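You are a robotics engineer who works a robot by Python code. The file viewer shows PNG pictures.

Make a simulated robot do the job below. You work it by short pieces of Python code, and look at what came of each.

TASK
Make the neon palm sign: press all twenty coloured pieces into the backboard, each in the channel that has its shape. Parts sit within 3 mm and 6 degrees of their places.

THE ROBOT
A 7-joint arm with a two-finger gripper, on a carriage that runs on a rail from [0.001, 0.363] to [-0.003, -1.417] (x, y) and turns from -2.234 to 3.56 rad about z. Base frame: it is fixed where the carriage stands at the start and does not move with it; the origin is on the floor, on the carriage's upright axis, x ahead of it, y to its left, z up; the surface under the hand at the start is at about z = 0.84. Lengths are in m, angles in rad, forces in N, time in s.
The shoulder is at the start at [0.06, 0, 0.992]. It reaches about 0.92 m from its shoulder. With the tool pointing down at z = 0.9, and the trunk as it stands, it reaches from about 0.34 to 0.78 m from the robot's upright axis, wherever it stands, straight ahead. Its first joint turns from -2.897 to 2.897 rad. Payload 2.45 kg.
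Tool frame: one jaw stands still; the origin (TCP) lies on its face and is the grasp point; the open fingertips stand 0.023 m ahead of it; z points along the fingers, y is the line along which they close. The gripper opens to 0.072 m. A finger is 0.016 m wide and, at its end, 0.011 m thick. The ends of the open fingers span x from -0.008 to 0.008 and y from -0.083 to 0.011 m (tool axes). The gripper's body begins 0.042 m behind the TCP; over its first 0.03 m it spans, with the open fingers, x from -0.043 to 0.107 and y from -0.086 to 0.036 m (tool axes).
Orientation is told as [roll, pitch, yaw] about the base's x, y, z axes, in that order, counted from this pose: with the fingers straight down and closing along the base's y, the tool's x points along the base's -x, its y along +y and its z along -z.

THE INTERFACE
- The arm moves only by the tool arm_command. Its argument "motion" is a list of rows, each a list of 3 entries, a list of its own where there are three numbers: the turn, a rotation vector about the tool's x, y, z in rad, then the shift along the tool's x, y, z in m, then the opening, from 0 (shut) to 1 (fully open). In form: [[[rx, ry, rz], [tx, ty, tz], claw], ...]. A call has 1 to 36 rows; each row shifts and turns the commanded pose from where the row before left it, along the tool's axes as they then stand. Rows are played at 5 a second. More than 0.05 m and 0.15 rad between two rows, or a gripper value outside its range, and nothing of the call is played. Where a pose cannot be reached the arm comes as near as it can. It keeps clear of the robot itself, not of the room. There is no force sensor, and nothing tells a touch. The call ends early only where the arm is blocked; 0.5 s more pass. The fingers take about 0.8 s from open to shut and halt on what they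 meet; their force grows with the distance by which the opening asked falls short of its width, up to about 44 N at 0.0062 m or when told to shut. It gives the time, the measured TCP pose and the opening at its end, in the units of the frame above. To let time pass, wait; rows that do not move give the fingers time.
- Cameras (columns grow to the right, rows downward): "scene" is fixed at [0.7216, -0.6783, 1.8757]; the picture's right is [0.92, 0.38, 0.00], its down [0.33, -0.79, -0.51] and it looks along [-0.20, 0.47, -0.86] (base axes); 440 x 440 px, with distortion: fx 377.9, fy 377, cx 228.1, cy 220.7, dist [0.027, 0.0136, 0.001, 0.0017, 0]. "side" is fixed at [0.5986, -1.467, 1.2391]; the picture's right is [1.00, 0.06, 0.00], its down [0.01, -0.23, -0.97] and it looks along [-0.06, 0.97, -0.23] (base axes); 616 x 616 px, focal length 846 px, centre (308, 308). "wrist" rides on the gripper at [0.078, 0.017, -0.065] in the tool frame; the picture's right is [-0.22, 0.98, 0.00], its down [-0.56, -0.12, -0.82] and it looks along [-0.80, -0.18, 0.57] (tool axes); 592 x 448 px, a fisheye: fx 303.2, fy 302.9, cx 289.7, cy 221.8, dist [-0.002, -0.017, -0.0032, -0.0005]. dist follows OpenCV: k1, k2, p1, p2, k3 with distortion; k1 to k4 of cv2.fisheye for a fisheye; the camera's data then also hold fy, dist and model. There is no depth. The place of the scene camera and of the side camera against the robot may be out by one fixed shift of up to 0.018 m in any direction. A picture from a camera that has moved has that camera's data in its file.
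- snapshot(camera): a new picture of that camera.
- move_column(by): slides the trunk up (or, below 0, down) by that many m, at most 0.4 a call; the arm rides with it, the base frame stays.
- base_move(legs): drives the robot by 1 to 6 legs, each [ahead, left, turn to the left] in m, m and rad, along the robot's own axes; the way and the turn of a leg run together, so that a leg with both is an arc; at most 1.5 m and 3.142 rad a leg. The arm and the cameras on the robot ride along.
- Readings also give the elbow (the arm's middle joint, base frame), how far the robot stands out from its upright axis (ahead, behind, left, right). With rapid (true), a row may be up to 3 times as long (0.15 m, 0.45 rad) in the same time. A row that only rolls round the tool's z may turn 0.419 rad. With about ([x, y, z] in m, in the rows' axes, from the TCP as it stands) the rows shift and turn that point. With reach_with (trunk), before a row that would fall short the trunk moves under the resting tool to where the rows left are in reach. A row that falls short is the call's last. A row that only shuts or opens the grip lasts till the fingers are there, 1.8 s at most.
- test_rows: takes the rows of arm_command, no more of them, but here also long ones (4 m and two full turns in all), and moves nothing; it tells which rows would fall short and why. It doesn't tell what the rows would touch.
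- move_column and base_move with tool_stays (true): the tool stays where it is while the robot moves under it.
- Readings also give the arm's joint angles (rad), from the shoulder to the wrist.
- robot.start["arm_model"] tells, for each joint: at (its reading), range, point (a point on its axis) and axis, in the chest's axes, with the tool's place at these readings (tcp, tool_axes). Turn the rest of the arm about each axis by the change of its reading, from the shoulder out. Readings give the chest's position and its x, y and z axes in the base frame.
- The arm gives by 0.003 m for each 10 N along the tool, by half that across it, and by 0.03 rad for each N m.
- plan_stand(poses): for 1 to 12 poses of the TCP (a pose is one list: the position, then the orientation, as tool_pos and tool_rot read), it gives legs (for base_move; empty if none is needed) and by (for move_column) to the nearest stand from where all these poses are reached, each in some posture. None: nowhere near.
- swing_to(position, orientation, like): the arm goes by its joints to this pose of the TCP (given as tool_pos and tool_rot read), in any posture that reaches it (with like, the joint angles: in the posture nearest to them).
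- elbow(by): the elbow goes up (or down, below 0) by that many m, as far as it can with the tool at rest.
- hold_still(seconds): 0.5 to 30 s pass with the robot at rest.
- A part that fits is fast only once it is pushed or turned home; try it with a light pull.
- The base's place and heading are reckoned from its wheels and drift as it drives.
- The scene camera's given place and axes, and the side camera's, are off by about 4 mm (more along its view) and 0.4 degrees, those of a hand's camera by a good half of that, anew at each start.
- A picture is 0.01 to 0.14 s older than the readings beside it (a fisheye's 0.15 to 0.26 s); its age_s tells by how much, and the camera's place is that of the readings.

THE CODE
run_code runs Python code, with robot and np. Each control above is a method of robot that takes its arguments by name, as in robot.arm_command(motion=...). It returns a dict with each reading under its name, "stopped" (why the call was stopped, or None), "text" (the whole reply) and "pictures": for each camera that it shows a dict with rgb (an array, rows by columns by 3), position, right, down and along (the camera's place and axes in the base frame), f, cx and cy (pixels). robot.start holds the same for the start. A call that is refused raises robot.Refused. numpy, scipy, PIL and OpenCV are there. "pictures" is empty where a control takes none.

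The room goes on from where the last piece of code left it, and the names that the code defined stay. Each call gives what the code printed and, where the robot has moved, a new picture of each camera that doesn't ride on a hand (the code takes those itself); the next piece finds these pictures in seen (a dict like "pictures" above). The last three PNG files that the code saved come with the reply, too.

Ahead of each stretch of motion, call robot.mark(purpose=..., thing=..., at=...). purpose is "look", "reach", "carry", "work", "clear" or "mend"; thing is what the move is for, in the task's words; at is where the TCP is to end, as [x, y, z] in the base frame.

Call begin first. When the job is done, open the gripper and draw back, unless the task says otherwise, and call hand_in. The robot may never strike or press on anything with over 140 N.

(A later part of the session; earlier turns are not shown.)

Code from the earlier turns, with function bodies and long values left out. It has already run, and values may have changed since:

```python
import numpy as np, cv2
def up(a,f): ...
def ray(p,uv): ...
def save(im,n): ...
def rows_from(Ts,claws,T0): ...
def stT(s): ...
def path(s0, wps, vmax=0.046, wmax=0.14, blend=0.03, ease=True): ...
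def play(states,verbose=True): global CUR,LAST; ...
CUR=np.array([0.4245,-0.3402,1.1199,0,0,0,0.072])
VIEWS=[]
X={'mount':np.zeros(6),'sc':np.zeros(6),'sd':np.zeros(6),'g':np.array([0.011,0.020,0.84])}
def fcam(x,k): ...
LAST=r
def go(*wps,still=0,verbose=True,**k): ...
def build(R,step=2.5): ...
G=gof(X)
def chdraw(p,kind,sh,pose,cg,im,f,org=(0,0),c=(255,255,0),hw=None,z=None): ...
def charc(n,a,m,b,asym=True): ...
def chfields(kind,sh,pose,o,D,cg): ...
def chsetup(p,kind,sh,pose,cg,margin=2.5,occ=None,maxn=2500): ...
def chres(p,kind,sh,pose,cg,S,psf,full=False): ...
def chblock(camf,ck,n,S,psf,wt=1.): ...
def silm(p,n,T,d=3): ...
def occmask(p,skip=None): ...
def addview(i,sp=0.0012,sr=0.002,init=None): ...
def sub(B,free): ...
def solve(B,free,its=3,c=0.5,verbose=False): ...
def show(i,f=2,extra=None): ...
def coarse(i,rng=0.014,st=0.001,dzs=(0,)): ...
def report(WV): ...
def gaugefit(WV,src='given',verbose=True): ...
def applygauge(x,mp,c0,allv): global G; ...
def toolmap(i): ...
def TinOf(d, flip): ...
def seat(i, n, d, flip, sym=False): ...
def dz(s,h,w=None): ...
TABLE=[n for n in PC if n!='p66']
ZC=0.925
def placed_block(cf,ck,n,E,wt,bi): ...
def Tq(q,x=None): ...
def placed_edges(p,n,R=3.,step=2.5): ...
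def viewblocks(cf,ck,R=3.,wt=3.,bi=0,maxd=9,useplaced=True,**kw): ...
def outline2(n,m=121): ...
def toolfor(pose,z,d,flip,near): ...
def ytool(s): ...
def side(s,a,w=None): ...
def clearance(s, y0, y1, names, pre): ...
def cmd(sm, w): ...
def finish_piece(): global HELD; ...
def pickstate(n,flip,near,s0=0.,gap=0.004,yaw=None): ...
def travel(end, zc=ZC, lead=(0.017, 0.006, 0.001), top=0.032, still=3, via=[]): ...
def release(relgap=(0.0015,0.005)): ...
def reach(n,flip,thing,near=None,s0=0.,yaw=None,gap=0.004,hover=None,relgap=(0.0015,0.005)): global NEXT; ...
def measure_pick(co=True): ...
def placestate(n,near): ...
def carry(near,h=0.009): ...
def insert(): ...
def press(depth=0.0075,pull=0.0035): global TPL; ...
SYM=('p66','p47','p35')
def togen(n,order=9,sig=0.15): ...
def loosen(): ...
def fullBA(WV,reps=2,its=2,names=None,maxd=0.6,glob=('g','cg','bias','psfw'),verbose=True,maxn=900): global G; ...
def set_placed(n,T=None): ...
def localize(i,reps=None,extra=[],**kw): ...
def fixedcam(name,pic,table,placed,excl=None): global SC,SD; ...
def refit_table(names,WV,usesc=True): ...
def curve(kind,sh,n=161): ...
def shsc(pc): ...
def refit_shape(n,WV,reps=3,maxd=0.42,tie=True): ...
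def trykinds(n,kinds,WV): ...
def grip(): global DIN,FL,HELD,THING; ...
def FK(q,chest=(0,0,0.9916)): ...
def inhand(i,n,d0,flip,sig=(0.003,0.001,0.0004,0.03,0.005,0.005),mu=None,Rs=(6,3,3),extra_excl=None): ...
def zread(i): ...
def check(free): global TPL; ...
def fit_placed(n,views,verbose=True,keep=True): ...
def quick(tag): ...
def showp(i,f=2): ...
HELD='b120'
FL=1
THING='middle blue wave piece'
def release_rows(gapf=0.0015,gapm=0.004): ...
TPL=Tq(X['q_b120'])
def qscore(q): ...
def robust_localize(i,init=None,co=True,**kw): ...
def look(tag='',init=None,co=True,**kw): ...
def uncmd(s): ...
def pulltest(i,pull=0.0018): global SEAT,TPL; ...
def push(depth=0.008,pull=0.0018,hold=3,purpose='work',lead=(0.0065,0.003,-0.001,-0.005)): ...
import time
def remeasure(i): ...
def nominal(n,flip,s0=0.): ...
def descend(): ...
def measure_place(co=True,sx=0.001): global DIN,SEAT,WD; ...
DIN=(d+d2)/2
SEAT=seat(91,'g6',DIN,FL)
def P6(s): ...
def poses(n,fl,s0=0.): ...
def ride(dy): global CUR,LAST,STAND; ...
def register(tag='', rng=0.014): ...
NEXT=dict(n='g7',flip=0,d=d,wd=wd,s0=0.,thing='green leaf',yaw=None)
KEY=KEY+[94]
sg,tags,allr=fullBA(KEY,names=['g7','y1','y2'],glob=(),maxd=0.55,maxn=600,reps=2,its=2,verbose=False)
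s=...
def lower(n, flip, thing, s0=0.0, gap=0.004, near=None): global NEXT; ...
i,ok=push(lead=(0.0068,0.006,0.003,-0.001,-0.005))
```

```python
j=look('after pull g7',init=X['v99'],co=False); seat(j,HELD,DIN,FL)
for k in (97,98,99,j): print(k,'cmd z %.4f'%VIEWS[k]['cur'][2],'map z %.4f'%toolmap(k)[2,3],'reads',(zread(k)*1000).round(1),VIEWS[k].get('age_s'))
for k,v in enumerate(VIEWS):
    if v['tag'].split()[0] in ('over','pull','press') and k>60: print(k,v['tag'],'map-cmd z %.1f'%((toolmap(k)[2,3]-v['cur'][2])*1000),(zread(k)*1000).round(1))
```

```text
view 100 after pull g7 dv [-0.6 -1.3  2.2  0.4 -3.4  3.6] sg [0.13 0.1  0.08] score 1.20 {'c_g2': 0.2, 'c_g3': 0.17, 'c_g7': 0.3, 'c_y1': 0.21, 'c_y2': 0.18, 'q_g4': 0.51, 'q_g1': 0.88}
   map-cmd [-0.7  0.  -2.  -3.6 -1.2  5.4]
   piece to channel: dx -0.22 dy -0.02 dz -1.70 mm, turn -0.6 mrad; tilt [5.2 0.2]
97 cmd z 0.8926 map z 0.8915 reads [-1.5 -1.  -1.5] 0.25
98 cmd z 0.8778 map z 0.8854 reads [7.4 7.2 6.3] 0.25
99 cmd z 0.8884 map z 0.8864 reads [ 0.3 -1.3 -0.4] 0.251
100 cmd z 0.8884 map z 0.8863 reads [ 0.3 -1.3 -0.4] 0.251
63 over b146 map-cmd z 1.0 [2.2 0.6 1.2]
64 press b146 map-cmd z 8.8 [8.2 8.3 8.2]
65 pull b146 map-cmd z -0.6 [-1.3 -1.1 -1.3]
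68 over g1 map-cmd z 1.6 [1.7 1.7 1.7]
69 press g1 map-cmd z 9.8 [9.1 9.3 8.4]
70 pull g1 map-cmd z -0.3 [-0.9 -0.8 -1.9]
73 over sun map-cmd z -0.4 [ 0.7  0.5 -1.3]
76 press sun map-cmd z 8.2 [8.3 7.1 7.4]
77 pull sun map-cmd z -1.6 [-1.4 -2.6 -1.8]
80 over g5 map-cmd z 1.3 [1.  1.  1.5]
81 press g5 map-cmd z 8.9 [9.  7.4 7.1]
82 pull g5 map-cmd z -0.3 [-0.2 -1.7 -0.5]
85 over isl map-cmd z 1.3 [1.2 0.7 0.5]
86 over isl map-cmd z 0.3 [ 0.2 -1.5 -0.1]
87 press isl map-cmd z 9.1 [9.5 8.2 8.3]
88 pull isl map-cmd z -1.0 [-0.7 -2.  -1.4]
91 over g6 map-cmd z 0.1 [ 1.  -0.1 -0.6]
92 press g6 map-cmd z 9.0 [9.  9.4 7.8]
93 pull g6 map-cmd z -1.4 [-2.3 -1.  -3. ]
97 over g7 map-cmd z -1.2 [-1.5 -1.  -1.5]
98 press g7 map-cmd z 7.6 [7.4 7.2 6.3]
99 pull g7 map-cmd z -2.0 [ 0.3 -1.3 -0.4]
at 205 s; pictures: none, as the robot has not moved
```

```python
for k,v in enumerate(VIEWS):
    if v.get('held') and 'v%d'%k in X and k<61 and not v['tag'].startswith('gripped'):
        T=toolmap(k); print(k,v['tag'],v['held'],'cmd h %.1f'%((v['cur'][2]-v['Tin'][2,3]-X['cg'][0])*1000),'piece h %.2f'%(((T@v['Tin'])[2,3]-X['cg'][0])*1000),'map-cmd %.1f'%((T[2,3]-v['cur'][2])*1000),(zread(k)*1000).round(1),'w',v['cur'][6].round(3))
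for k in (97,98,100):
    d,sg,q,E=inhand(k,'g7',DIN,FL,sig=(0.001,0.0007,0.001,0.015,0.01,0.01)); print(k,(d*1000).round(2),q)
a=VIEWS[98]['rgb'].astype(float); b=VIEWS[100]['rgb'].astype(float)
save(up(np.clip(128+(a-b)*3,0,255).astype(np.uint8)[:300],2),'a.png')
```

```text
5 p66 gripped p66 cmd h -15.7 piece h -14.79 map-cmd 0.9 [ 1.   0.5 -0.2] w 0.0
6 carry p66 p66 cmd h 80.6 piece h 83.68 map-cmd 3.1 [2.7 2.1 1.8] w 0.0
7 hover ch p66 p66 cmd h 27.1 piece h 28.33 map-cmd 1.2 [ 1.5  1.3 -0.3] w 0.0
8 low p66 p66 cmd h 6.9 piece h 7.29 map-cmd 0.4 [-0.3 -1.2 -1.2] w 0.0
9 seat p66 p66 cmd h -1.3 piece h 0.60 map-cmd 1.9 [0.9 2.4 0.3] w 0.0
10 press p66 p66 cmd h -6.8 piece h 0.53 map-cmd 7.3 [6.3 7.9 5.7] w 0.0
11 pull p66 p66 cmd h 3.2 piece h 0.69 map-cmd -2.5 [-3.5 -1.9 -1.6] w 0.0
14 over dot dot cmd h 8.4 piece h 8.97 map-cmd 0.6 [0.7 0.1 0.7] w 0.0
15 in dot dot cmd h -3.5 piece h 0.35 map-cmd 3.8 [2.6 3.3 3.3] w 0.0
16 pull dot dot cmd h 3.0 piece h 0.58 map-cmd -2.5 [-3.6 -2.8 -2.9] w 0.0
19 over p35 p35 cmd h 8.0 piece h 8.06 map-cmd 0.0 [ 0.4 -0.1 -0.1] w 0.0
20 pull p35 p35 cmd h 3.5 piece h 0.84 map-cmd -2.7 [-1.6 -2.7 -2.8] w 0.0
23 over g4 g4 cmd h 8.1 piece h 9.13 map-cmd 1.0 [1.1 0.5 1. ] w 0.0
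24 pull g4 g4 cmd h 2.5 piece h 0.87 map-cmd -1.6 [-1.9 -1.2 -1.4] w 0.0
27 over b58 b58 cmd h 8.3 piece h 9.17 map-cmd 0.9 [0.4 0.2 0.6] w 0.0
28 pull b58 b58 cmd h 2.6 piece h 1.09 map-cmd -1.5 [1.3 0.5 1. ] w 0.0
31 over b120 b120 cmd h 8.2 piece h 10.63 map-cmd 2.4 [0.9 1.5 1.9] w 0.0
32 press b120 b120 cmd h -11.4 piece h 0.14 map-cmd 11.5 [11.7 10.5 10.8] w 0.0
33 pull b120 b120 cmd h 1.6 piece h 3.37 map-cmd 1.7 [1.7 0.7 0.3] w 0.0
34 press b120 b120 cmd h -11.4 piece h -0.20 map-cmd 11.1 [10.  10.2  9.7] w 0.0
35 pull b120 b120 cmd h -0.2 piece h -0.09 map-cmd 0.1 [-0.1 -0.8 -0.7] w 0.0
37 regripped b58 b58 cmd h -0.1 piece h 0.66 map-cmd 0.7 [-0.3 -0.7  0.1] w 0.0
38 press b58 b58 cmd h -9.2 piece h 0.47 map-cmd 9.7 [9.1 8.4 8.3] w 0.0
39 pull b58 b58 cmd h 2.1 piece h 1.99 map-cmd -0.1 [-0.7 -1.8 -1.7] w 0.0
40 press b58 b58 cmd h -12.2 piece h 0.16 map-cmd 12.4 [11.9 12.1 10.8] w 0.0
41 pull b58 b58 cmd h 1.4 piece h 2.63 map-cmd 1.3 [ 1.5 -0.  -1. ] w 0.0
42 step b58 cmd h -1.6 piece h 0.25 map-cmd 1.9 [ 1.3 -0.1  0.1] w 0.0
43 step b58 cmd h -0.6 piece h 0.31 map-cmd 1.0 [ 0.5 -1.1 -0.9] w 0.0
44 step b58 cmd h -0.0 piece h 0.51 map-cmd 0.6 [ 0.2 -0.4 -1.6] w 0.0
45 step b58 cmd h 0.6 piece h 0.55 map-cmd -0.0 [-0.5 -1.  -2.1] w 0.0
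46 step b58 cmd h 1.2 piece h 1.43 map-cmd 0.3 [ 0.8  0.2 -1.9] w 0.0
47 step b58 cmd h -8.6 piece h 0.32 map-cmd 9.0 [8.8 8.5 8.5] w 0.0
48 step b58 cmd h -0.0 piece h 0.40 map-cmd 0.4 [ 1.1 -0.1 -1. ] w 0.0
49 step b58 cmd h 0.6 piece h 0.36 map-cmd -0.2 [ 0.5 -0.7 -2. ] w 0.0
50 step b58 cmd h 1.2 piece h 0.32 map-cmd -0.8 [-0.1 -1.3 -2.2] w 0.0
52 regripped b120 b120 cmd h -1.5 piece h 0.46 map-cmd 1.9 [2.5 1.  0.5] w 0.0
53 step b120 cmd h 0.1 piece h 0.48 map-cmd 0.4 [ 0.9 -0.6 -1.1] w 0.0
54 step b120 cmd h 0.7 piece h 0.47 map-cmd -0.3 [ 0.3 -1.2 -1.3] w 0.0
55 step b120 cmd h 1.3 piece h 0.48 map-cmd -0.8 [-0.3 -1.8 -1.9] w 0.0
56 step b120 cmd h 1.9 piece h 0.46 map-cmd -1.5 [-0.9 -2.4 -2.9] w 0.0
57 step b120 cmd h 2.5 piece h 0.48 map-cmd -2.0 [-1.5 -3.  -3.5] w 0.0
58 step b120 cmd h 3.3 piece h 2.78 map-cmd -0.5 [ 0.  -0.7 -2.2] w 0.0
59 step b120 cmd h -9.3 piece h 0.10 map-cmd 9.4 [9.  9.7 7.5] w 0.0
60 step b120 cmd h 0.7 piece h 0.27 map-cmd -0.4 [-0.8 -0.1 -1.2] w 0.0
97 [ -0.13  -4.99  30.12 -41.53   1.46  -1.09] (108, 0.47, -0.08)
98 [ -0.08  -4.89  30.1  -40.95  -0.9    0.  ] (82, 0.57, 0.05)
100 [ -0.01  -4.91  29.98 -40.4   -1.3    1.18] (93, 0.45, -0.06)
at 205 s; pictures: a.png
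```

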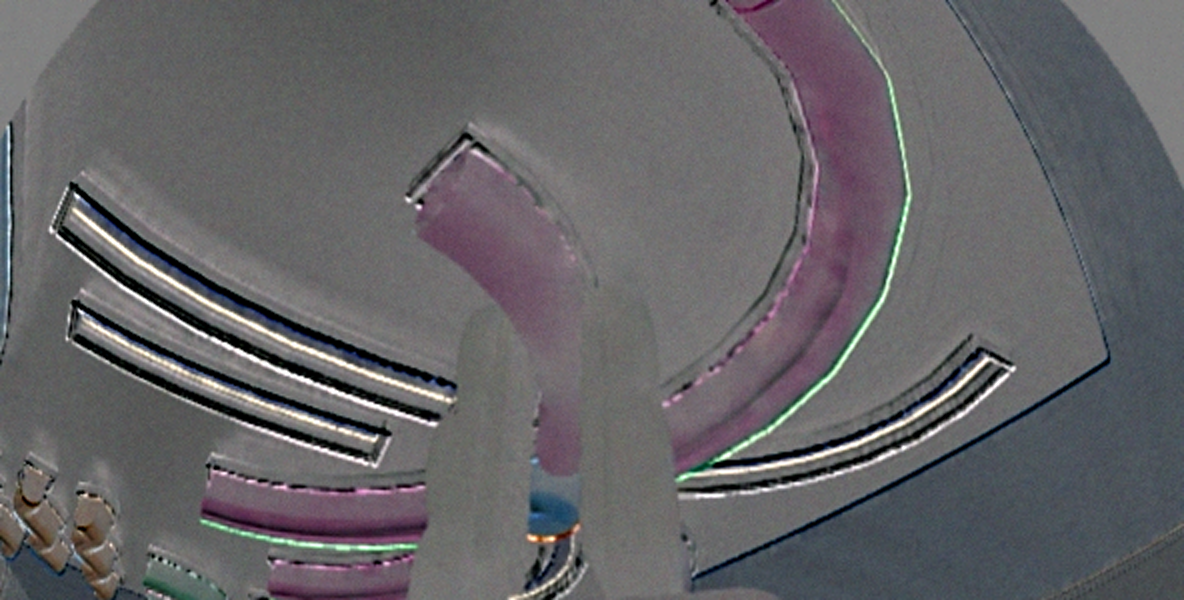

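```python
s='''
def pulltest(i,delta=0.0011):
    # the pull is reckoned from the height seen in the picture, so that it stays light
    global SEAT,TPL
    seat(i,HELD,DIN,FL,sym=HELD in SYM); T0=toolmap(i)@TinOf(DIN,FL); h0=T0[2,3]-X['cg'][0]; z0=zread(i)+CUR[2]
    if h0>0.0016: print('   NOT DOWN',h0); return i,False
    S=SEAT.copy(); S[2]=toolmap(i)[2,3]
    play([dz(S,h) for h in [-0.004,-0.0005,delta,delta,delta,delta]]); SEAT=dz(S,-0.0006)
    j=look('pull '+HELD,init=X['v%d'%i],co=False); TPL=toolmap(j)@TinOf(DIN,FL)
    mv=TPL[:3,3]-T0[:3,3]; rr=zread(j)+CUR[2]-z0; ok=mv[2]<0.0005 and rr.mean()<0.0011
    print('   FAST' if ok else '   NOT FAST?','depth %.2f'%(h0*1000),'moved',(mv*1000).round(2),'read rise',(rr*1000).round(1)); return j,ok
def push(depth=0.0088,delta=0.0011,hold=3,purpose='work',lead=(0.0065,0.003,-0.001,-0.005)):
    S=SEAT; robot.mark(purpose=purpose,thing=THING,at=S[:3].tolist())
    zf=X['cg'][0]+DIN[2]-S[2]; low=0.5*zf+0.5*0.0008-depth
    play([dz(S,h) for h in list(lead)+[low]*hold])
    return pulltest(look('press '+HELD,co=True),delta)
'''
open('lib30.py','w').write(s); exec(s)
i,ok=push(purpose='mend',lead=(0.0045,0.0055,0.005,0.002,-0.002,-0.006)); save(showp(i),'a.png')
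```

```text
t 206.7 pos [0.6055, 0.1064, 0.8843] rot [0.0, 0.003, -0.685] w 0.0111 q [0.34, 0.826, -0.147, 1.431, -0.143, 1.047, -0.122] stop None | off mm [-0.8  0.4  7.1]
view 101 press g7 dv [-0.   1.9  1.5  2.3  0.5  0.9] sg [0.13 0.1  0.08] score 1.11 {'c_g2': 0.19, 'c_g3': 0.17, 'c_g7': 0.27, 'c_y1': 0.21, 'c_y2': 0.18, 'q_g4': 0.42, 'q_g1': 0.79}
   map-cmd [-0.9 -0.1  8.2 -2.6  0.   4.7]
   piece to channel: dx -0.08 dy 0.12 dz -0.75 mm, turn -1.6 mrad; tilt [ 4.5 -1.1]
t 208.0 pos [0.6052, 0.1065, 0.8844] rot [0.0, 0.005, -0.685] w 0.0111 q [0.34, 0.822, -0.147, 1.435, -0.143, 1.049, -0.122] stop None | off mm [-1.1  0.5 -2.1]
view 102 pull g7 dv [ 0.1  1.5  0.5  3.  -3.7 -0.1] sg [0.14 0.1  0.08] score 1.19 {'c_g2': 0.19, 'c_g3': 0.17, 'c_g7': 0.32, 'c_y1': 0.22, 'c_y2': 0.18, 'q_g4': 0.47, 'q_g1': 0.85}
   map-cmd [-1.2 -0.  -1.  -2.9  0.8  6.1]
   FAST depth 0.75 moved [-0.31  0.11  0.12] read rise [-0.1  0.1 -0.5]
at 208 s; pictures: scene, side, a.png
```

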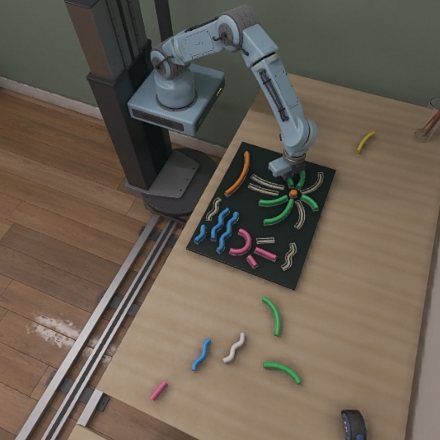

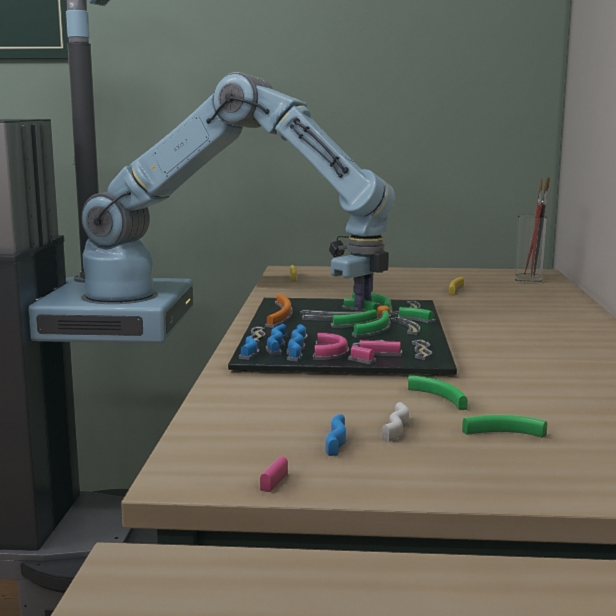

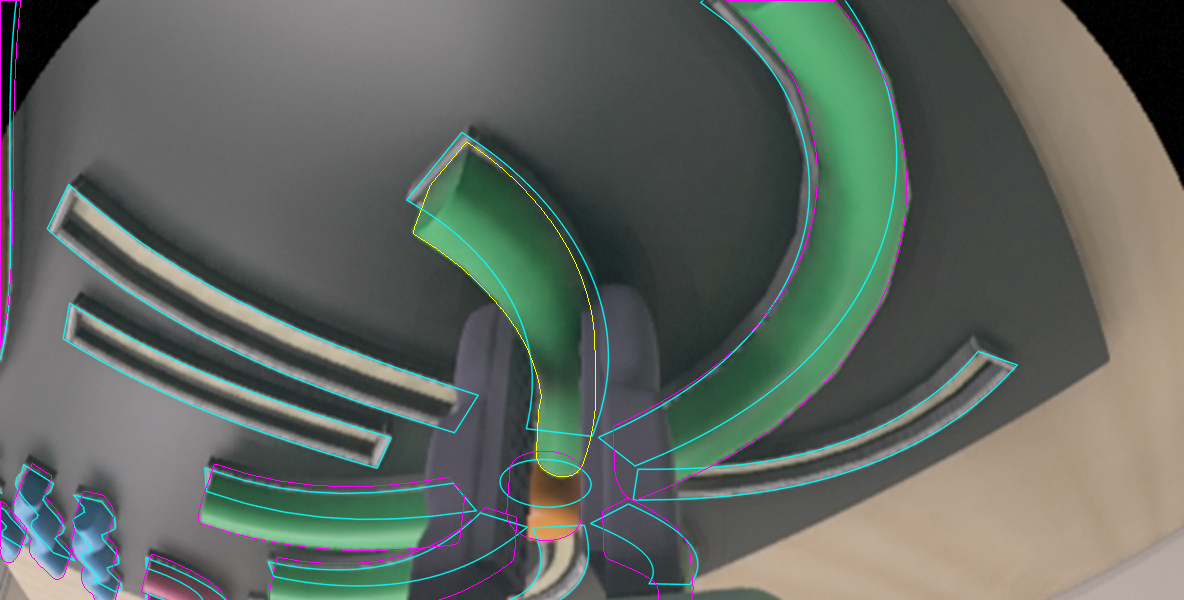

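```python
KEY=KEY+[97]
reach('y1',1,'shorter yellow trunk piece',near=1.69)
i=measure_pick(); save(showp(i),'a.png')
```

```text
y1 pick [0.4355 0.4863 0.8715 1.686  0.     0.    ] clear [(373.6, 'y2'), (345.6, 'y2')]
t 214.5 pos [0.432, 0.4845, 0.8683] rot [0.002, 0.0, 1.683] w 0.0223 q [-0.016, 0.525, 0.398, 2.229, -0.578, 0.538, -1.054] stop None | off mm [ 0.4  2.1 -2.2]
view 103 at y1 dv [ 1.5 -0.3  1.6 -2.5 -3.   1.4] sg [0.13 0.19 0.25] score 0.69 {'p_y1': 0.31}
   map-cmd [-0.1  1.3 -1.7 -8.3  1.3 -3.2]
   in tool: map [ 0.2 -9.5 27.9  2.7  1.3  3.2] seen [ 0.2 -9.4 27.9  0.7  1.3  3.2] (187, 0.31, -0.16) wanted [-0.  -4.8 30.6 10.9  0.   0. ]
   shift [ 4.6  0.3  2.7 10.2  0.   0. ]
at 215 s; pictures: scene, side, a.png
```

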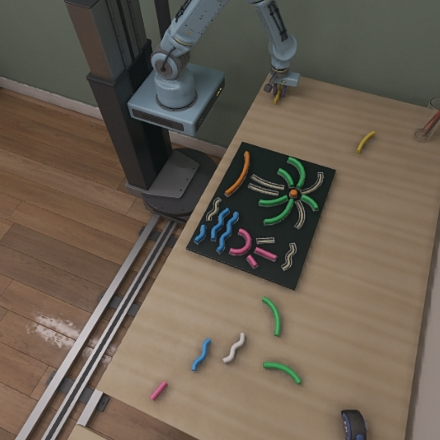

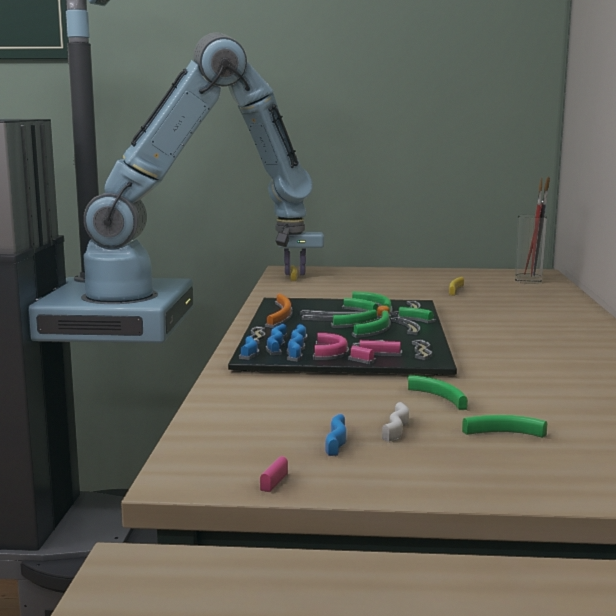

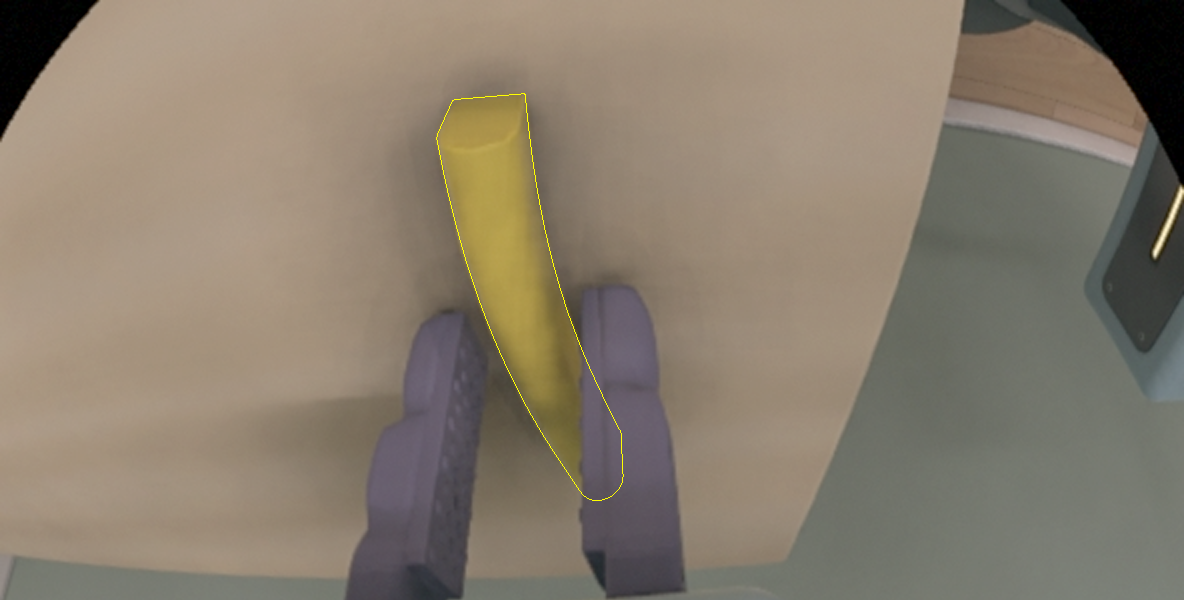

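```python
NEXT['dl'][2]*=0.85
i=grip(); save(showp(i),'a.png')
carry(0.04); i=measure_place(); save(showp(i),'b.png')
```

```text
t 215.4 pos [0.4353, 0.4846, 0.8715] rot [0.003, -0.004, 1.691] w 0.0109 q [-0.009, 0.525, 0.407, 2.213, -0.578, 0.557, -1.077] stop None | off mm [-0.2  2.  -1.3]
view 104 gripped y1 dv [ 1.5 -0.3  1.6 -2.5 -3.   1.4] sg [1000. 1000. 1000.] score 9.00 {}
   map-cmd [ 0.5  2.5 -2.2 -7.9  2.3 -4. ]
   held [-0.23 -4.99 29.77 12.71  0.07 -0.52] +- [0.17 0.13 0.26 3.15 3.87 3.4 ] (147, 0.51, -0.14) hz 29.72
y1 place [0.5424 0.0313 0.8844 0.0416 0.     0.    ] clear [(50.3, 'g4'), (22.3, 'g4')]
t 219.5 pos [0.5415, 0.0277, 0.8917] rot [0.002, -0.001, 0.038] w 0.0109 q [0.606, 0.771, 0.014, 1.511, -0.279, 1.004, -0.895] stop None | off mm [-0.9 -0.1 -0.7]
view 105 over y1 dv [-0.5  0.7 -0.5 -0.8 -2.  -0. ] sg [0.05 0.06 0.07] score 1.02 {'c_p47': 0.23, 'c_g2': 0.26, 'c_g3': 0.33, 'c_y1': 0.26, 'c_y2': 0.22, 'q_p66': 0.26, 'q_p35': 0.42, 'q_g4': 0.4, 'q_b146': 0.2, 'q_g1': 0.36, 'q_sun': 0.6, 'q_g5': 0.35}
   map-cmd [-0.8 -1.7  0.3 -5.   0.3 -1.4]
   held [-0.2  -4.82 29.77 10.35 -0.01 -0.62] (96, 0.66, 0.11) change [ 0.03  0.18 -0.   -2.37 -0.07 -0.1 ]
   piece to channel: dx 1.36 dy 2.80 dz -8.35 mm, turn 3.3 mrad; tilt [2.  0.3]
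at 220 s; pictures: scene, side, a.png, b.png
```

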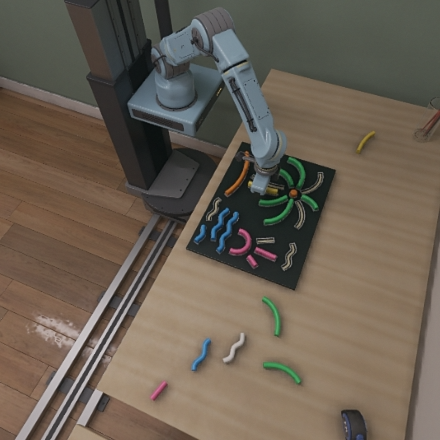

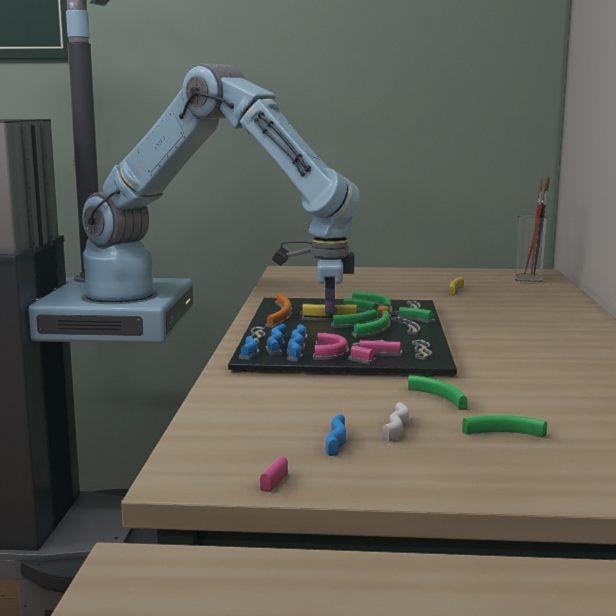

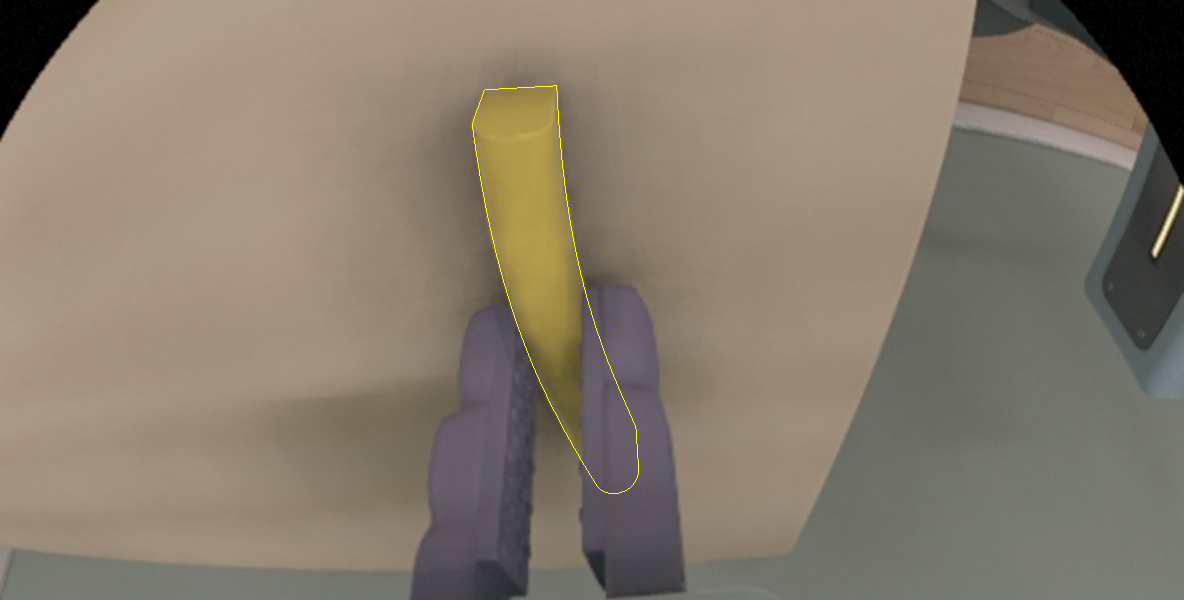

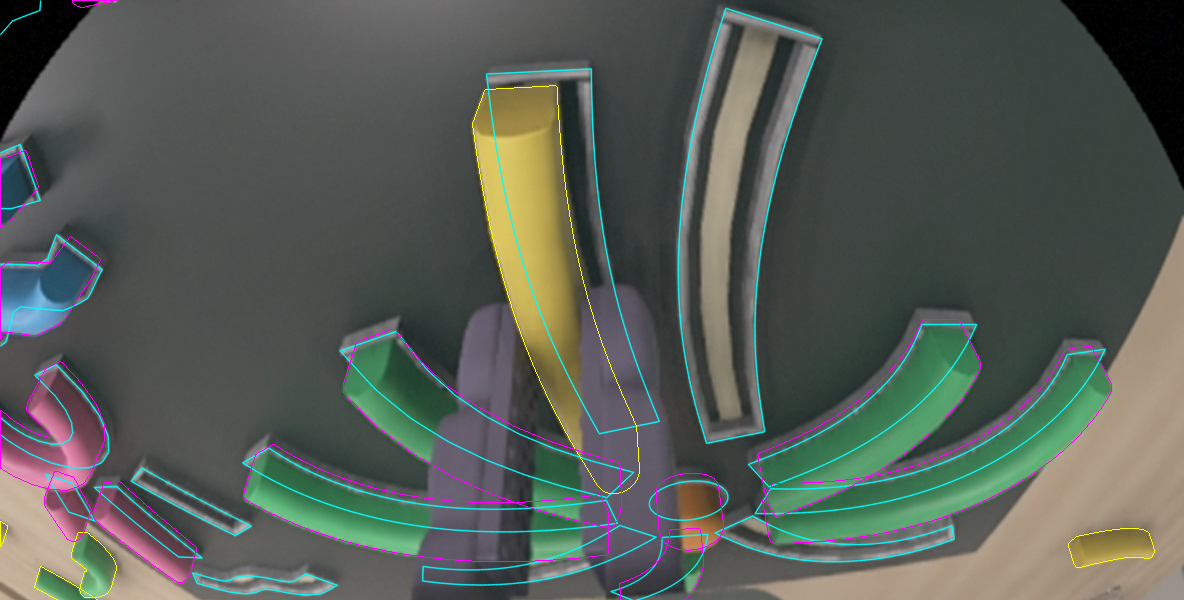

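```python
SEAT[:2]=CUR[:2]+0.9*(SEAT[:2]-CUR[:2])
i,ok=push(lead=(0.0075,0.0062,0.003,-0.001,-0.005)); save(showp(i),'a.png')
for n in ('g7','g1','g4','g5'): fit_placed(n,[105,i],keep=False)
```

```text
t 221.2 pos [0.5425, 0.0309, 0.8833] rot [-0.002, -0.003, 0.038] w 0.0109 q [0.599, 0.784, 0.014, 1.517, -0.274, 0.979, -0.88] stop None | off mm [-1.1  0.6  7.5]
view 106 press y1 dv [-0.1  0.8  0.9 -1.6 -3.3 -0.3] sg [0.06 0.07 0.09] score 1.01 {'c_p47': 0.23, 'c_g2': 0.26, 'c_y1': 0.26, 'c_y2': 0.23, 'q_p66': 0.19, 'q_p35': 0.76, 'q_g4': 0.24, 'q_g1': 0.33, 'q_sun': 0.54, 'q_g5': 0.26}
   map-cmd [-0.8 -1.3  9.3 -9.1 -4.1 -4.3]
   piece to channel: dx 0.15 dy -0.01 dz -0.74 mm, turn 4.1 mrad; tilt [ 5. -4.]
t 222.5 pos [0.5427, 0.0307, 0.8833] rot [0.0, -0.001, 0.038] w 0.0109 q [0.6, 0.78, 0.014, 1.518, -0.274, 0.983, -0.881] stop None | off mm [-0.9  0.4 -2.9]
view 107 pull y1 dv [-0.1  0.8  0.9 -1.7 -3.7 -0.5] sg [0.06 0.08 0.08] score 0.88 {'c_p47': 0.21, 'c_g2': 0.25, 'c_y1': 0.26, 'c_y2': 0.25, 'q_p66': 0.19, 'q_g4': 0.26, 'q_g1': 0.21, 'q_sun': 0.42, 'q_g5': 0.29}
   map-cmd [-0.7 -1.5 -1.  -9.  -2.4 -2.8]
   FAST depth 0.74 moved [ 0.12 -0.09  0.13] read rise [0.  0.  1.5]
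   seated g7 off [-0.24 -0.16  1.42  0.69 -0.55] +- [ 0.76  0.29 11.9   0.43  9.35] bias [0.19] [(12, 0.17), (10, 0.15)]
   seated g1 off [ 0.51  0.47  6.91  0.42 -1.39] +- [0.27 0.22 6.49 0.2  3.44] bias [0.09] [(127, 0.31), (126, 0.29)]
   seated g4 off [-0.19 -0.1   3.49  0.75  1.8 ] +- [0.57 0.55 9.51 0.56 8.49] bias [0.19] [(30, 0.15), (32, 0.12)]
   seated g5 off [0.28 0.1  5.24 0.58 2.3 ] +- [0.42 0.45 9.12 0.27 4.56] bias [0.17] [(69, 0.2), (82, 0.17)]
at 223 s; pictures: scene, side, a.png
```

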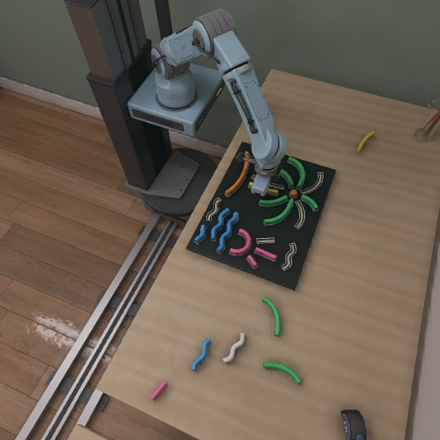

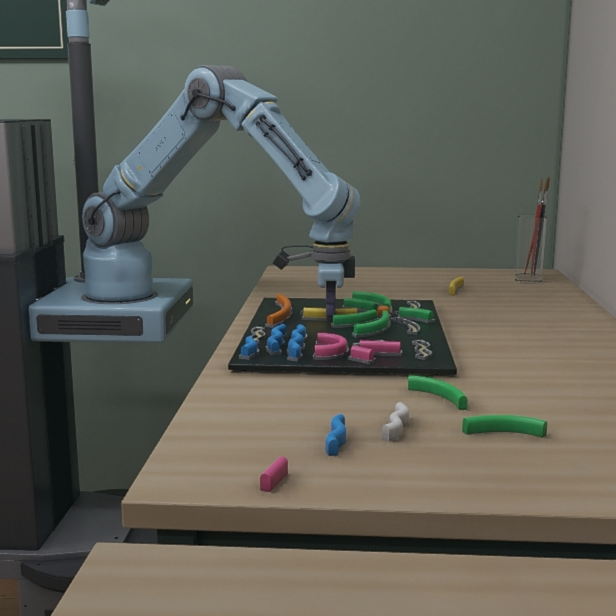

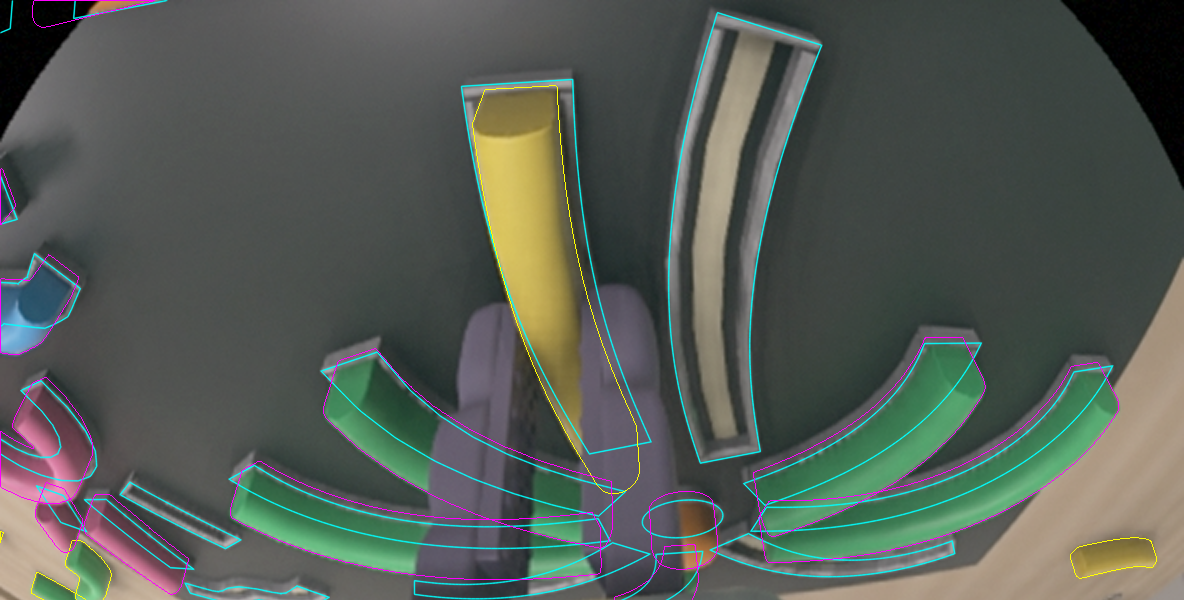

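```python
KEY=KEY+[105]
d,wd=nominal('y2',0); sm=toolfor(X['p_y2'],G['zt'],d,0,1.3); g0=cmd(sm,0.03); print(g0)
for gap in (0.004,0.008,0.012,0.016,0.02):
    for lean in (0,0.04):
        g_=side(g0,gap); g_[5]=-lean
        for zc in (0.925,0.905):
            S=travel(g_,zc=zc,top=0.02,still=1)
            t=robot.test_rows(motion=rows_from([stT(s) for s in S[-36:]],[0.3]*36,stT(CUR)))['text']
            print(gap,lean,zc,g_[:3].round(4),t[:260].replace('\n',' | '))
```

```text
[0.79428271 0.3654608  0.87053528 1.29971194 0.         0.         0.03      ]
0.004 0 0.925 [0.7904 0.3665 0.8705] would fall short: row 11 (row 11: the arm is stretched; short by 0.005 m and 0.017 rad; another posture of the arm reaches the last pose; with reach_with the robot looks for a place from which the rows are in reach)
0.004 0 0.905 [0.7904 0.3665 0.8705] every row is in reach
0.004 0.04 0.925 [0.7904 0.3665 0.8705] every row is in reach
0.004 0.04 0.905 [0.7904 0.3665 0.8705] every row is in reach
0.008 0 0.925 [0.7866 0.3676 0.8705] every row is in reach
0.008 0 0.905 [0.7866 0.3676 0.8705] every row is in reach
0.008 0.04 0.925 [0.7866 0.3676 0.8705] every row is in reach
0.008 0.04 0.905 [0.7866 0.3676 0.8705] every row is in reach
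0.012 0 0.925 [0.7827 0.3687 0.8705] every row is in reach
0.012 0 0.905 [0.7827 0.3687 0.8705] every row is in reach
0.012 0.04 0.925 [0.7827 0.3687 0.8705] every row is in reach
0.012 0.04 0.905 [0.7827 0.3687 0.8705] every row is in reach
0.016 0 0.925 [0.7789 0.3697 0.8705] every row is in reach
0.016 0 0.905 [0.7789 0.3697 0.8705] every row is in reach
0.016 0.04 0.925 [0.7789 0.3697 0.8705] every row is in reach
0.016 0.04 0.905 [0.7789 0.3697 0.8705] every row is in reach
0.02 0 0.925 [0.775  0.3708 0.8705] every row is in reach
0.02 0 0.905 [0.775  0.3708 0.8705] every row is in reach
0.02 0.04 0.925 [0.775  0.3708 0.8705] every row is in reach
0.02 0.04 0.905 [0.775  0.3708 0.8705] every row is in reach
at 223 s; pictures: scene, side
```

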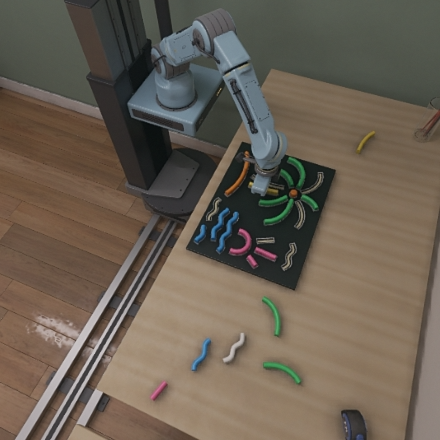

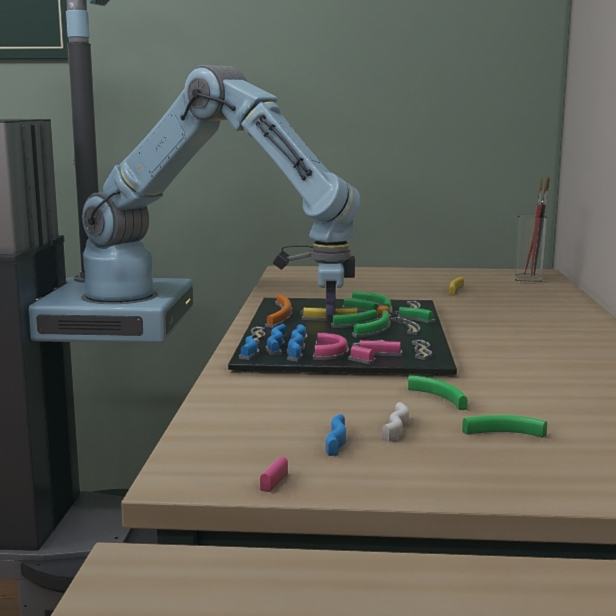

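```python
NEXT=dict(n='y2',flip=0,d=d,wd=wd,s0=0.,thing='longer yellow trunk piece',yaw=None)
g_=side(g0,0.010,wd+0.010+0.009); hv=side(g0,0.020,wd+0.020+0.010); hv[2]=0.918
release()
robot.mark(purpose='reach',thing=NEXT['thing'],at=g_[:3].tolist())
a=CUR.copy(); a[2]=ZC; e=side(dz(g0,0.032),0.014,wd+0.014+0.010)
S=path(CUR,[a,hv,e],blend=0.022)
play(np.vstack([S,side(dz(g0,0.017),0.011,wd+0.011+0.009),dz(g_,0.006),dz(g_,0.001),g_,g_,g_]))
i=measure_pick(); save(showp(i),'a.png')
```

```text
t 227.4 pos [0.7853, 0.3677, 0.8699] rot [0.001, -0.001, 1.294] w 0.0303 q [0.026, 1.274, 0.213, 0.492, -0.705, 1.658, -1.717] stop None | off mm [ 0.7 -0.4 -0.6]
view 108 at y2 dv [ 0.4  0.2  0.7 -1.3  0.9  0.3] sg [0.09 0.1  0.14] score 0.87 {'p_y2': 0.39}
   map-cmd [ 2.1  0.3 -0.  -7.2 -1.  -3.3]
   in tool: map [ -0.5 -13.   29.6   9.5  -1.    3.4] seen [ -0.5 -13.   29.6   9.7  -0.9   3.1] (232, 0.43, -0.2) wanted [-0.  -4.7 30.6 16.8  0.   0. ]
   shift [ 8.2 -1.8  1.   7.   0.   0. ]
at 227 s; pictures: scene, side, a.png
```

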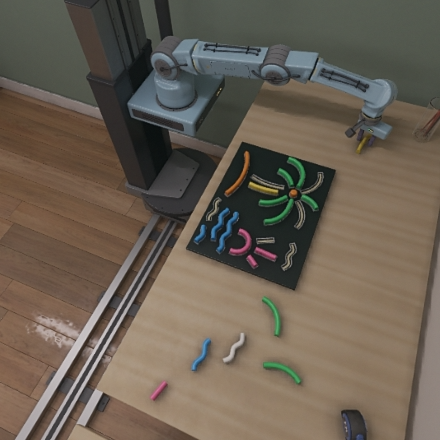

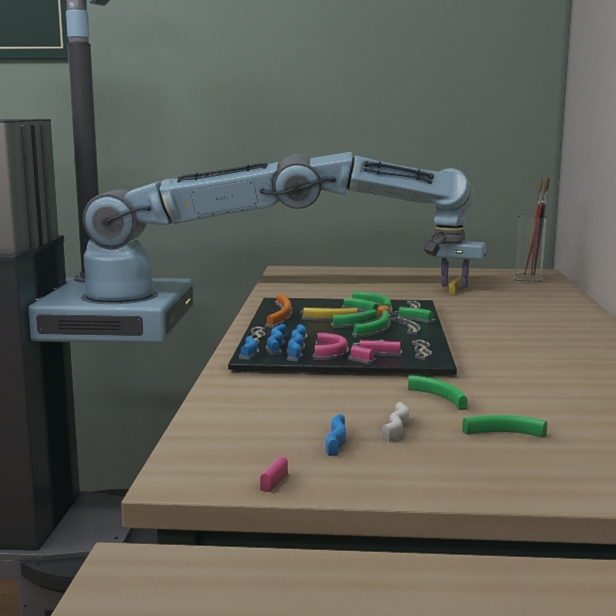

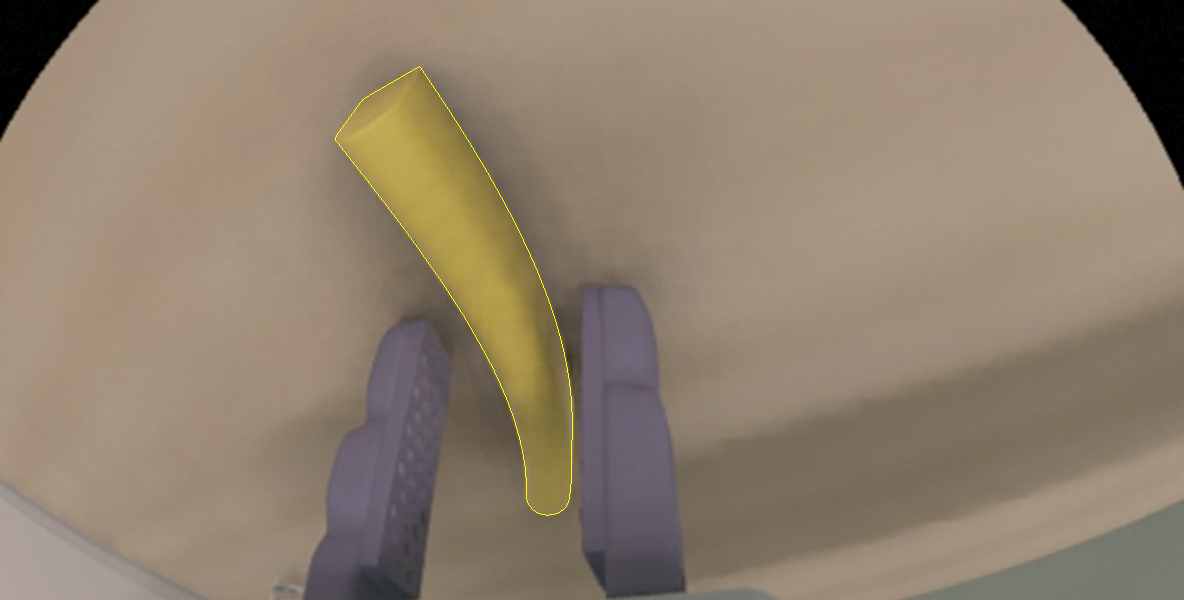

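```python
n='y2'; s1=CUR.copy(); s1[:6]+=NEXT['dl']; s1=side(s1,0.0045)
rows=[dz(s1,0,w) for w in (0.0215,0.0175,0.0135,0.,0.)]
print(robot.test_rows(motion=rows_from([stT(s) for s in rows],[0.3]*5,stT(CUR)))['text'])
play(rows); HELD=n; FL=0; DIN=NEXT['d'].copy(); THING=NEXT['thing']; TABLE.remove(n)
i=look('gripped '+n,init=X['v%d'%NEXT['i']],co=False); mu=DIN.copy(); mu[2]=toolmap(i)[2,3]-G['zt']
DIN,sg,q,E=inhand(i,n,mu,FL,sig=(0.003,0.001,0.0008,0.04,0.006,0.006),Rs=(8,5,3,3)); VIEWS[i]['Tin']=TinOf(DIN,FL)
print('   held',(DIN*1000).round(2),'+-',(sg*1000).round(2),q,'hz',round(mu[2]*1000,2)); save(showp(i),'a.png')
```

```text
every row is in reach
t 229.0 pos [0.7904, 0.3681, 0.8713] rot [-0.002, -0.001, 1.301] w 0.0107 q [0.016, 1.316, 0.201, 0.393, -0.726, 1.73, -1.772] stop None | off mm [ 1.9  0.6 -0.2]
view 109 gripped y2 dv [ 0.4  0.2  0.7 -1.3  0.9  0.3] sg [1000. 1000. 1000.] score 9.00 {}
   map-cmd [ 3.2  0.9 -0.5 -3.7 -1.9 -2.3]
   held [-0.18 -4.4  30.06 16.97 -1.12  1.01] +- [0.21 0.14 0.44 2.62 5.72 3.06] (180, 0.34, -0.13) hz 30.13
at 229 s; pictures: scene, side, a.png
```

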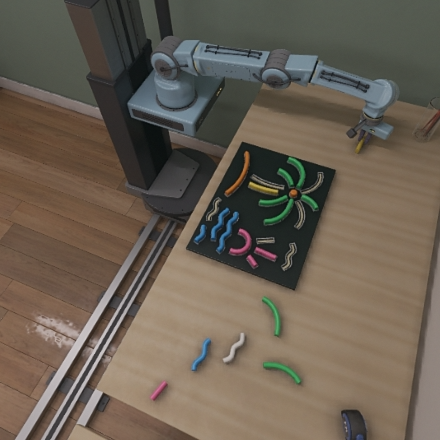

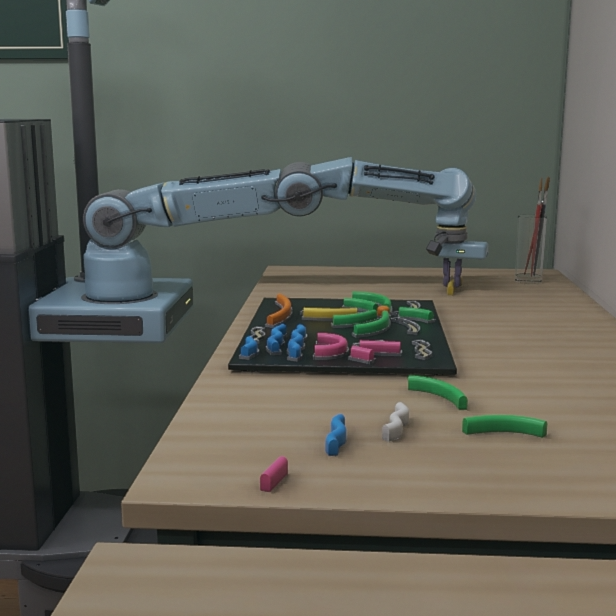

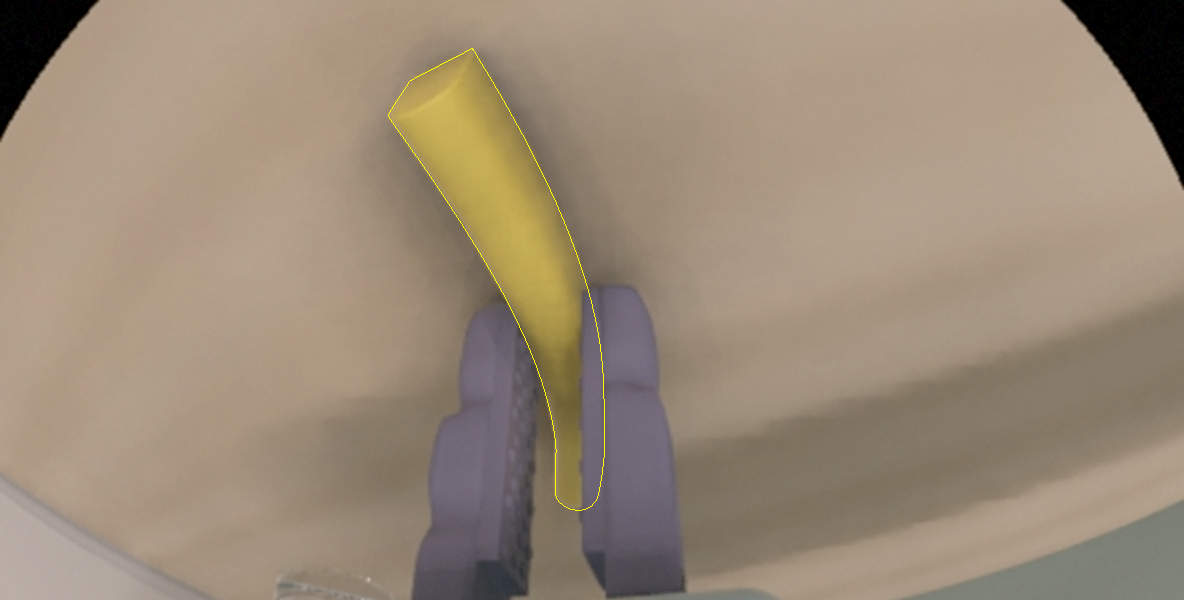

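```python
p=fcam(X,'sc')
for uv,z in (((200,152),0.),((222,160),0.),((272,69),0.841),((430,106),0.841)):
    D=ray(p,np.array([uv],float))[0]; print(uv,(p['position']+D*(z-p['position'][2])/D[2]).round(3))
s=placestate('y2',3.1); by=LAST['robot x, y, heading'][1]; print(s,by)
for yb in (0.04,-0.02,-0.06,-0.1,-0.18):
    e=s.copy(); e[1]+=by-yb; a=dz(CUR,0.05); a[0]-=0.025; b=e.copy(); b[2]=ZC
    S=path(CUR,[a,b,dz(e,-0.008)],blend=0.022)
    print(yb,len(S),robot.test_rows(motion=rows_from([stT(q) for q in S[-36:]],[0.]*36,stT(CUR)))['text'][:300])
```

```text
(200, 152) [-0.086  0.763  0.   ]
(222, 160) [0.072 0.755 0.   ]
(272, 69) [0.365 0.632 0.841]
(430, 106) [0.99  0.648 0.841]
y2 place [0.5449 0.0529 0.8846 3.1013 0.     0.    ] clear [(6.5, 'y1'), (29.8, 'y1')]
[0.54493369 0.049432   0.88364534 3.10132808 0.         0.         0.        ] 0.3533
0.04 16 every row is in reach
-0.02 16 every row is in reach
-0.06 16 every row is in reach
-0.1 16 every row is in reach
-0.18 16 every row is in reach
at 229 s; pictures: scene, side
```

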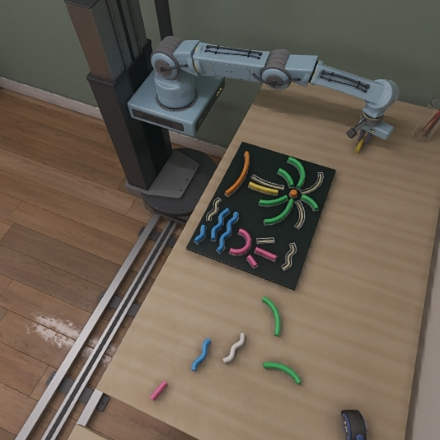

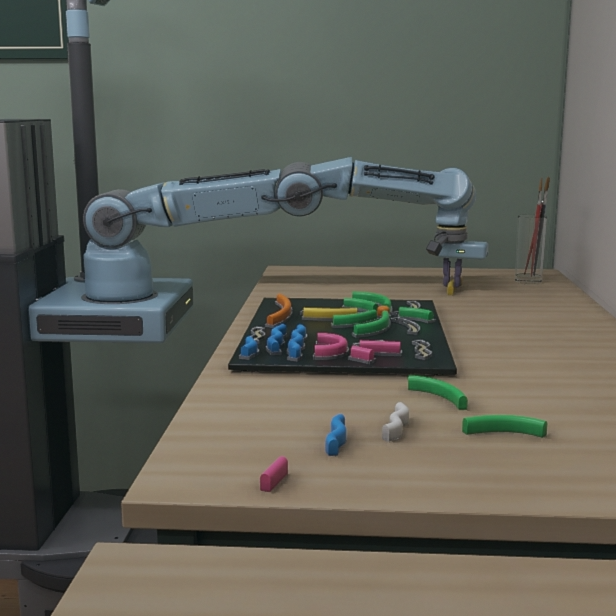

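```python
DY=-0.12-by; pre=s.copy(); pre[1]-=DY; pre[2]=ZC
robot.mark(purpose='carry',thing=THING,at=s[:3].tolist())
a0=dz(CUR,0.012); a0[0]-=0.004; a=dz(CUR,0.05); a[0]-=0.022
S=np.vstack([a0,path(a0,[a,pre],blend=0.022)])
print(robot.test_rows(motion=rows_from([stT(q) for q in S],[0.]*36,stT(CUR)))['text'][:300])
play(S); r=ride(DY); time.sleep(0.3)
i=register('stand south'); save(showp(i),'a.png')
```

```text
every row is in reach
t 232.7 pos [0.5456, 0.521, 0.9239] rot [-0.004, -0.001, 3.094] w 0.0107 q [0.143, 0.691, 0.7, 1.77, -0.831, 1.035, -2.566] stop None | off mm [ 0.7 -1.7 -1.1]
t 235.7 pos [0.5438, 0.0724, 0.9245] rot [-0.003, 0.001, 3.101] w 0.0107 q [0.143, 0.691, 0.7, 1.768, -0.833, 1.037, -2.566] stop None base [0.0049 0.3533 0.001 ] -> [-0.0031 -0.1008  0.007 ] tool moved [-0.0018 -0.4486  0.0006] chest moved [-0.0012 -0.4531  0.0004]
coarse [-0.002 -0.001  0.   ]
stand offset [6.7 4.4 0. ] {'c_y2': 0.2, 'c_b88': 0.22, 'q_g4': 0.17, 'q_b120': 0.73, 'q_g1': 1.05, 'q_g7': 0.5, 'q_y1': 0.21}
view 110 dv [ 5.   4.2  5.8 -2.9 -0.4  0.3] score 1.16 {'c_y2': 0.19, 'c_b88': 0.22, 'q_g4': 0.3, 'q_b120': 0.59, 'q_g1': 1.14, 'q_g7': 0.49, 'q_y1': 0.21} map-cmd [ 0.5  1.6  0.2 -1.9 -5.4 -2.6]
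at 236 s; pictures: scene, side, a.png
```

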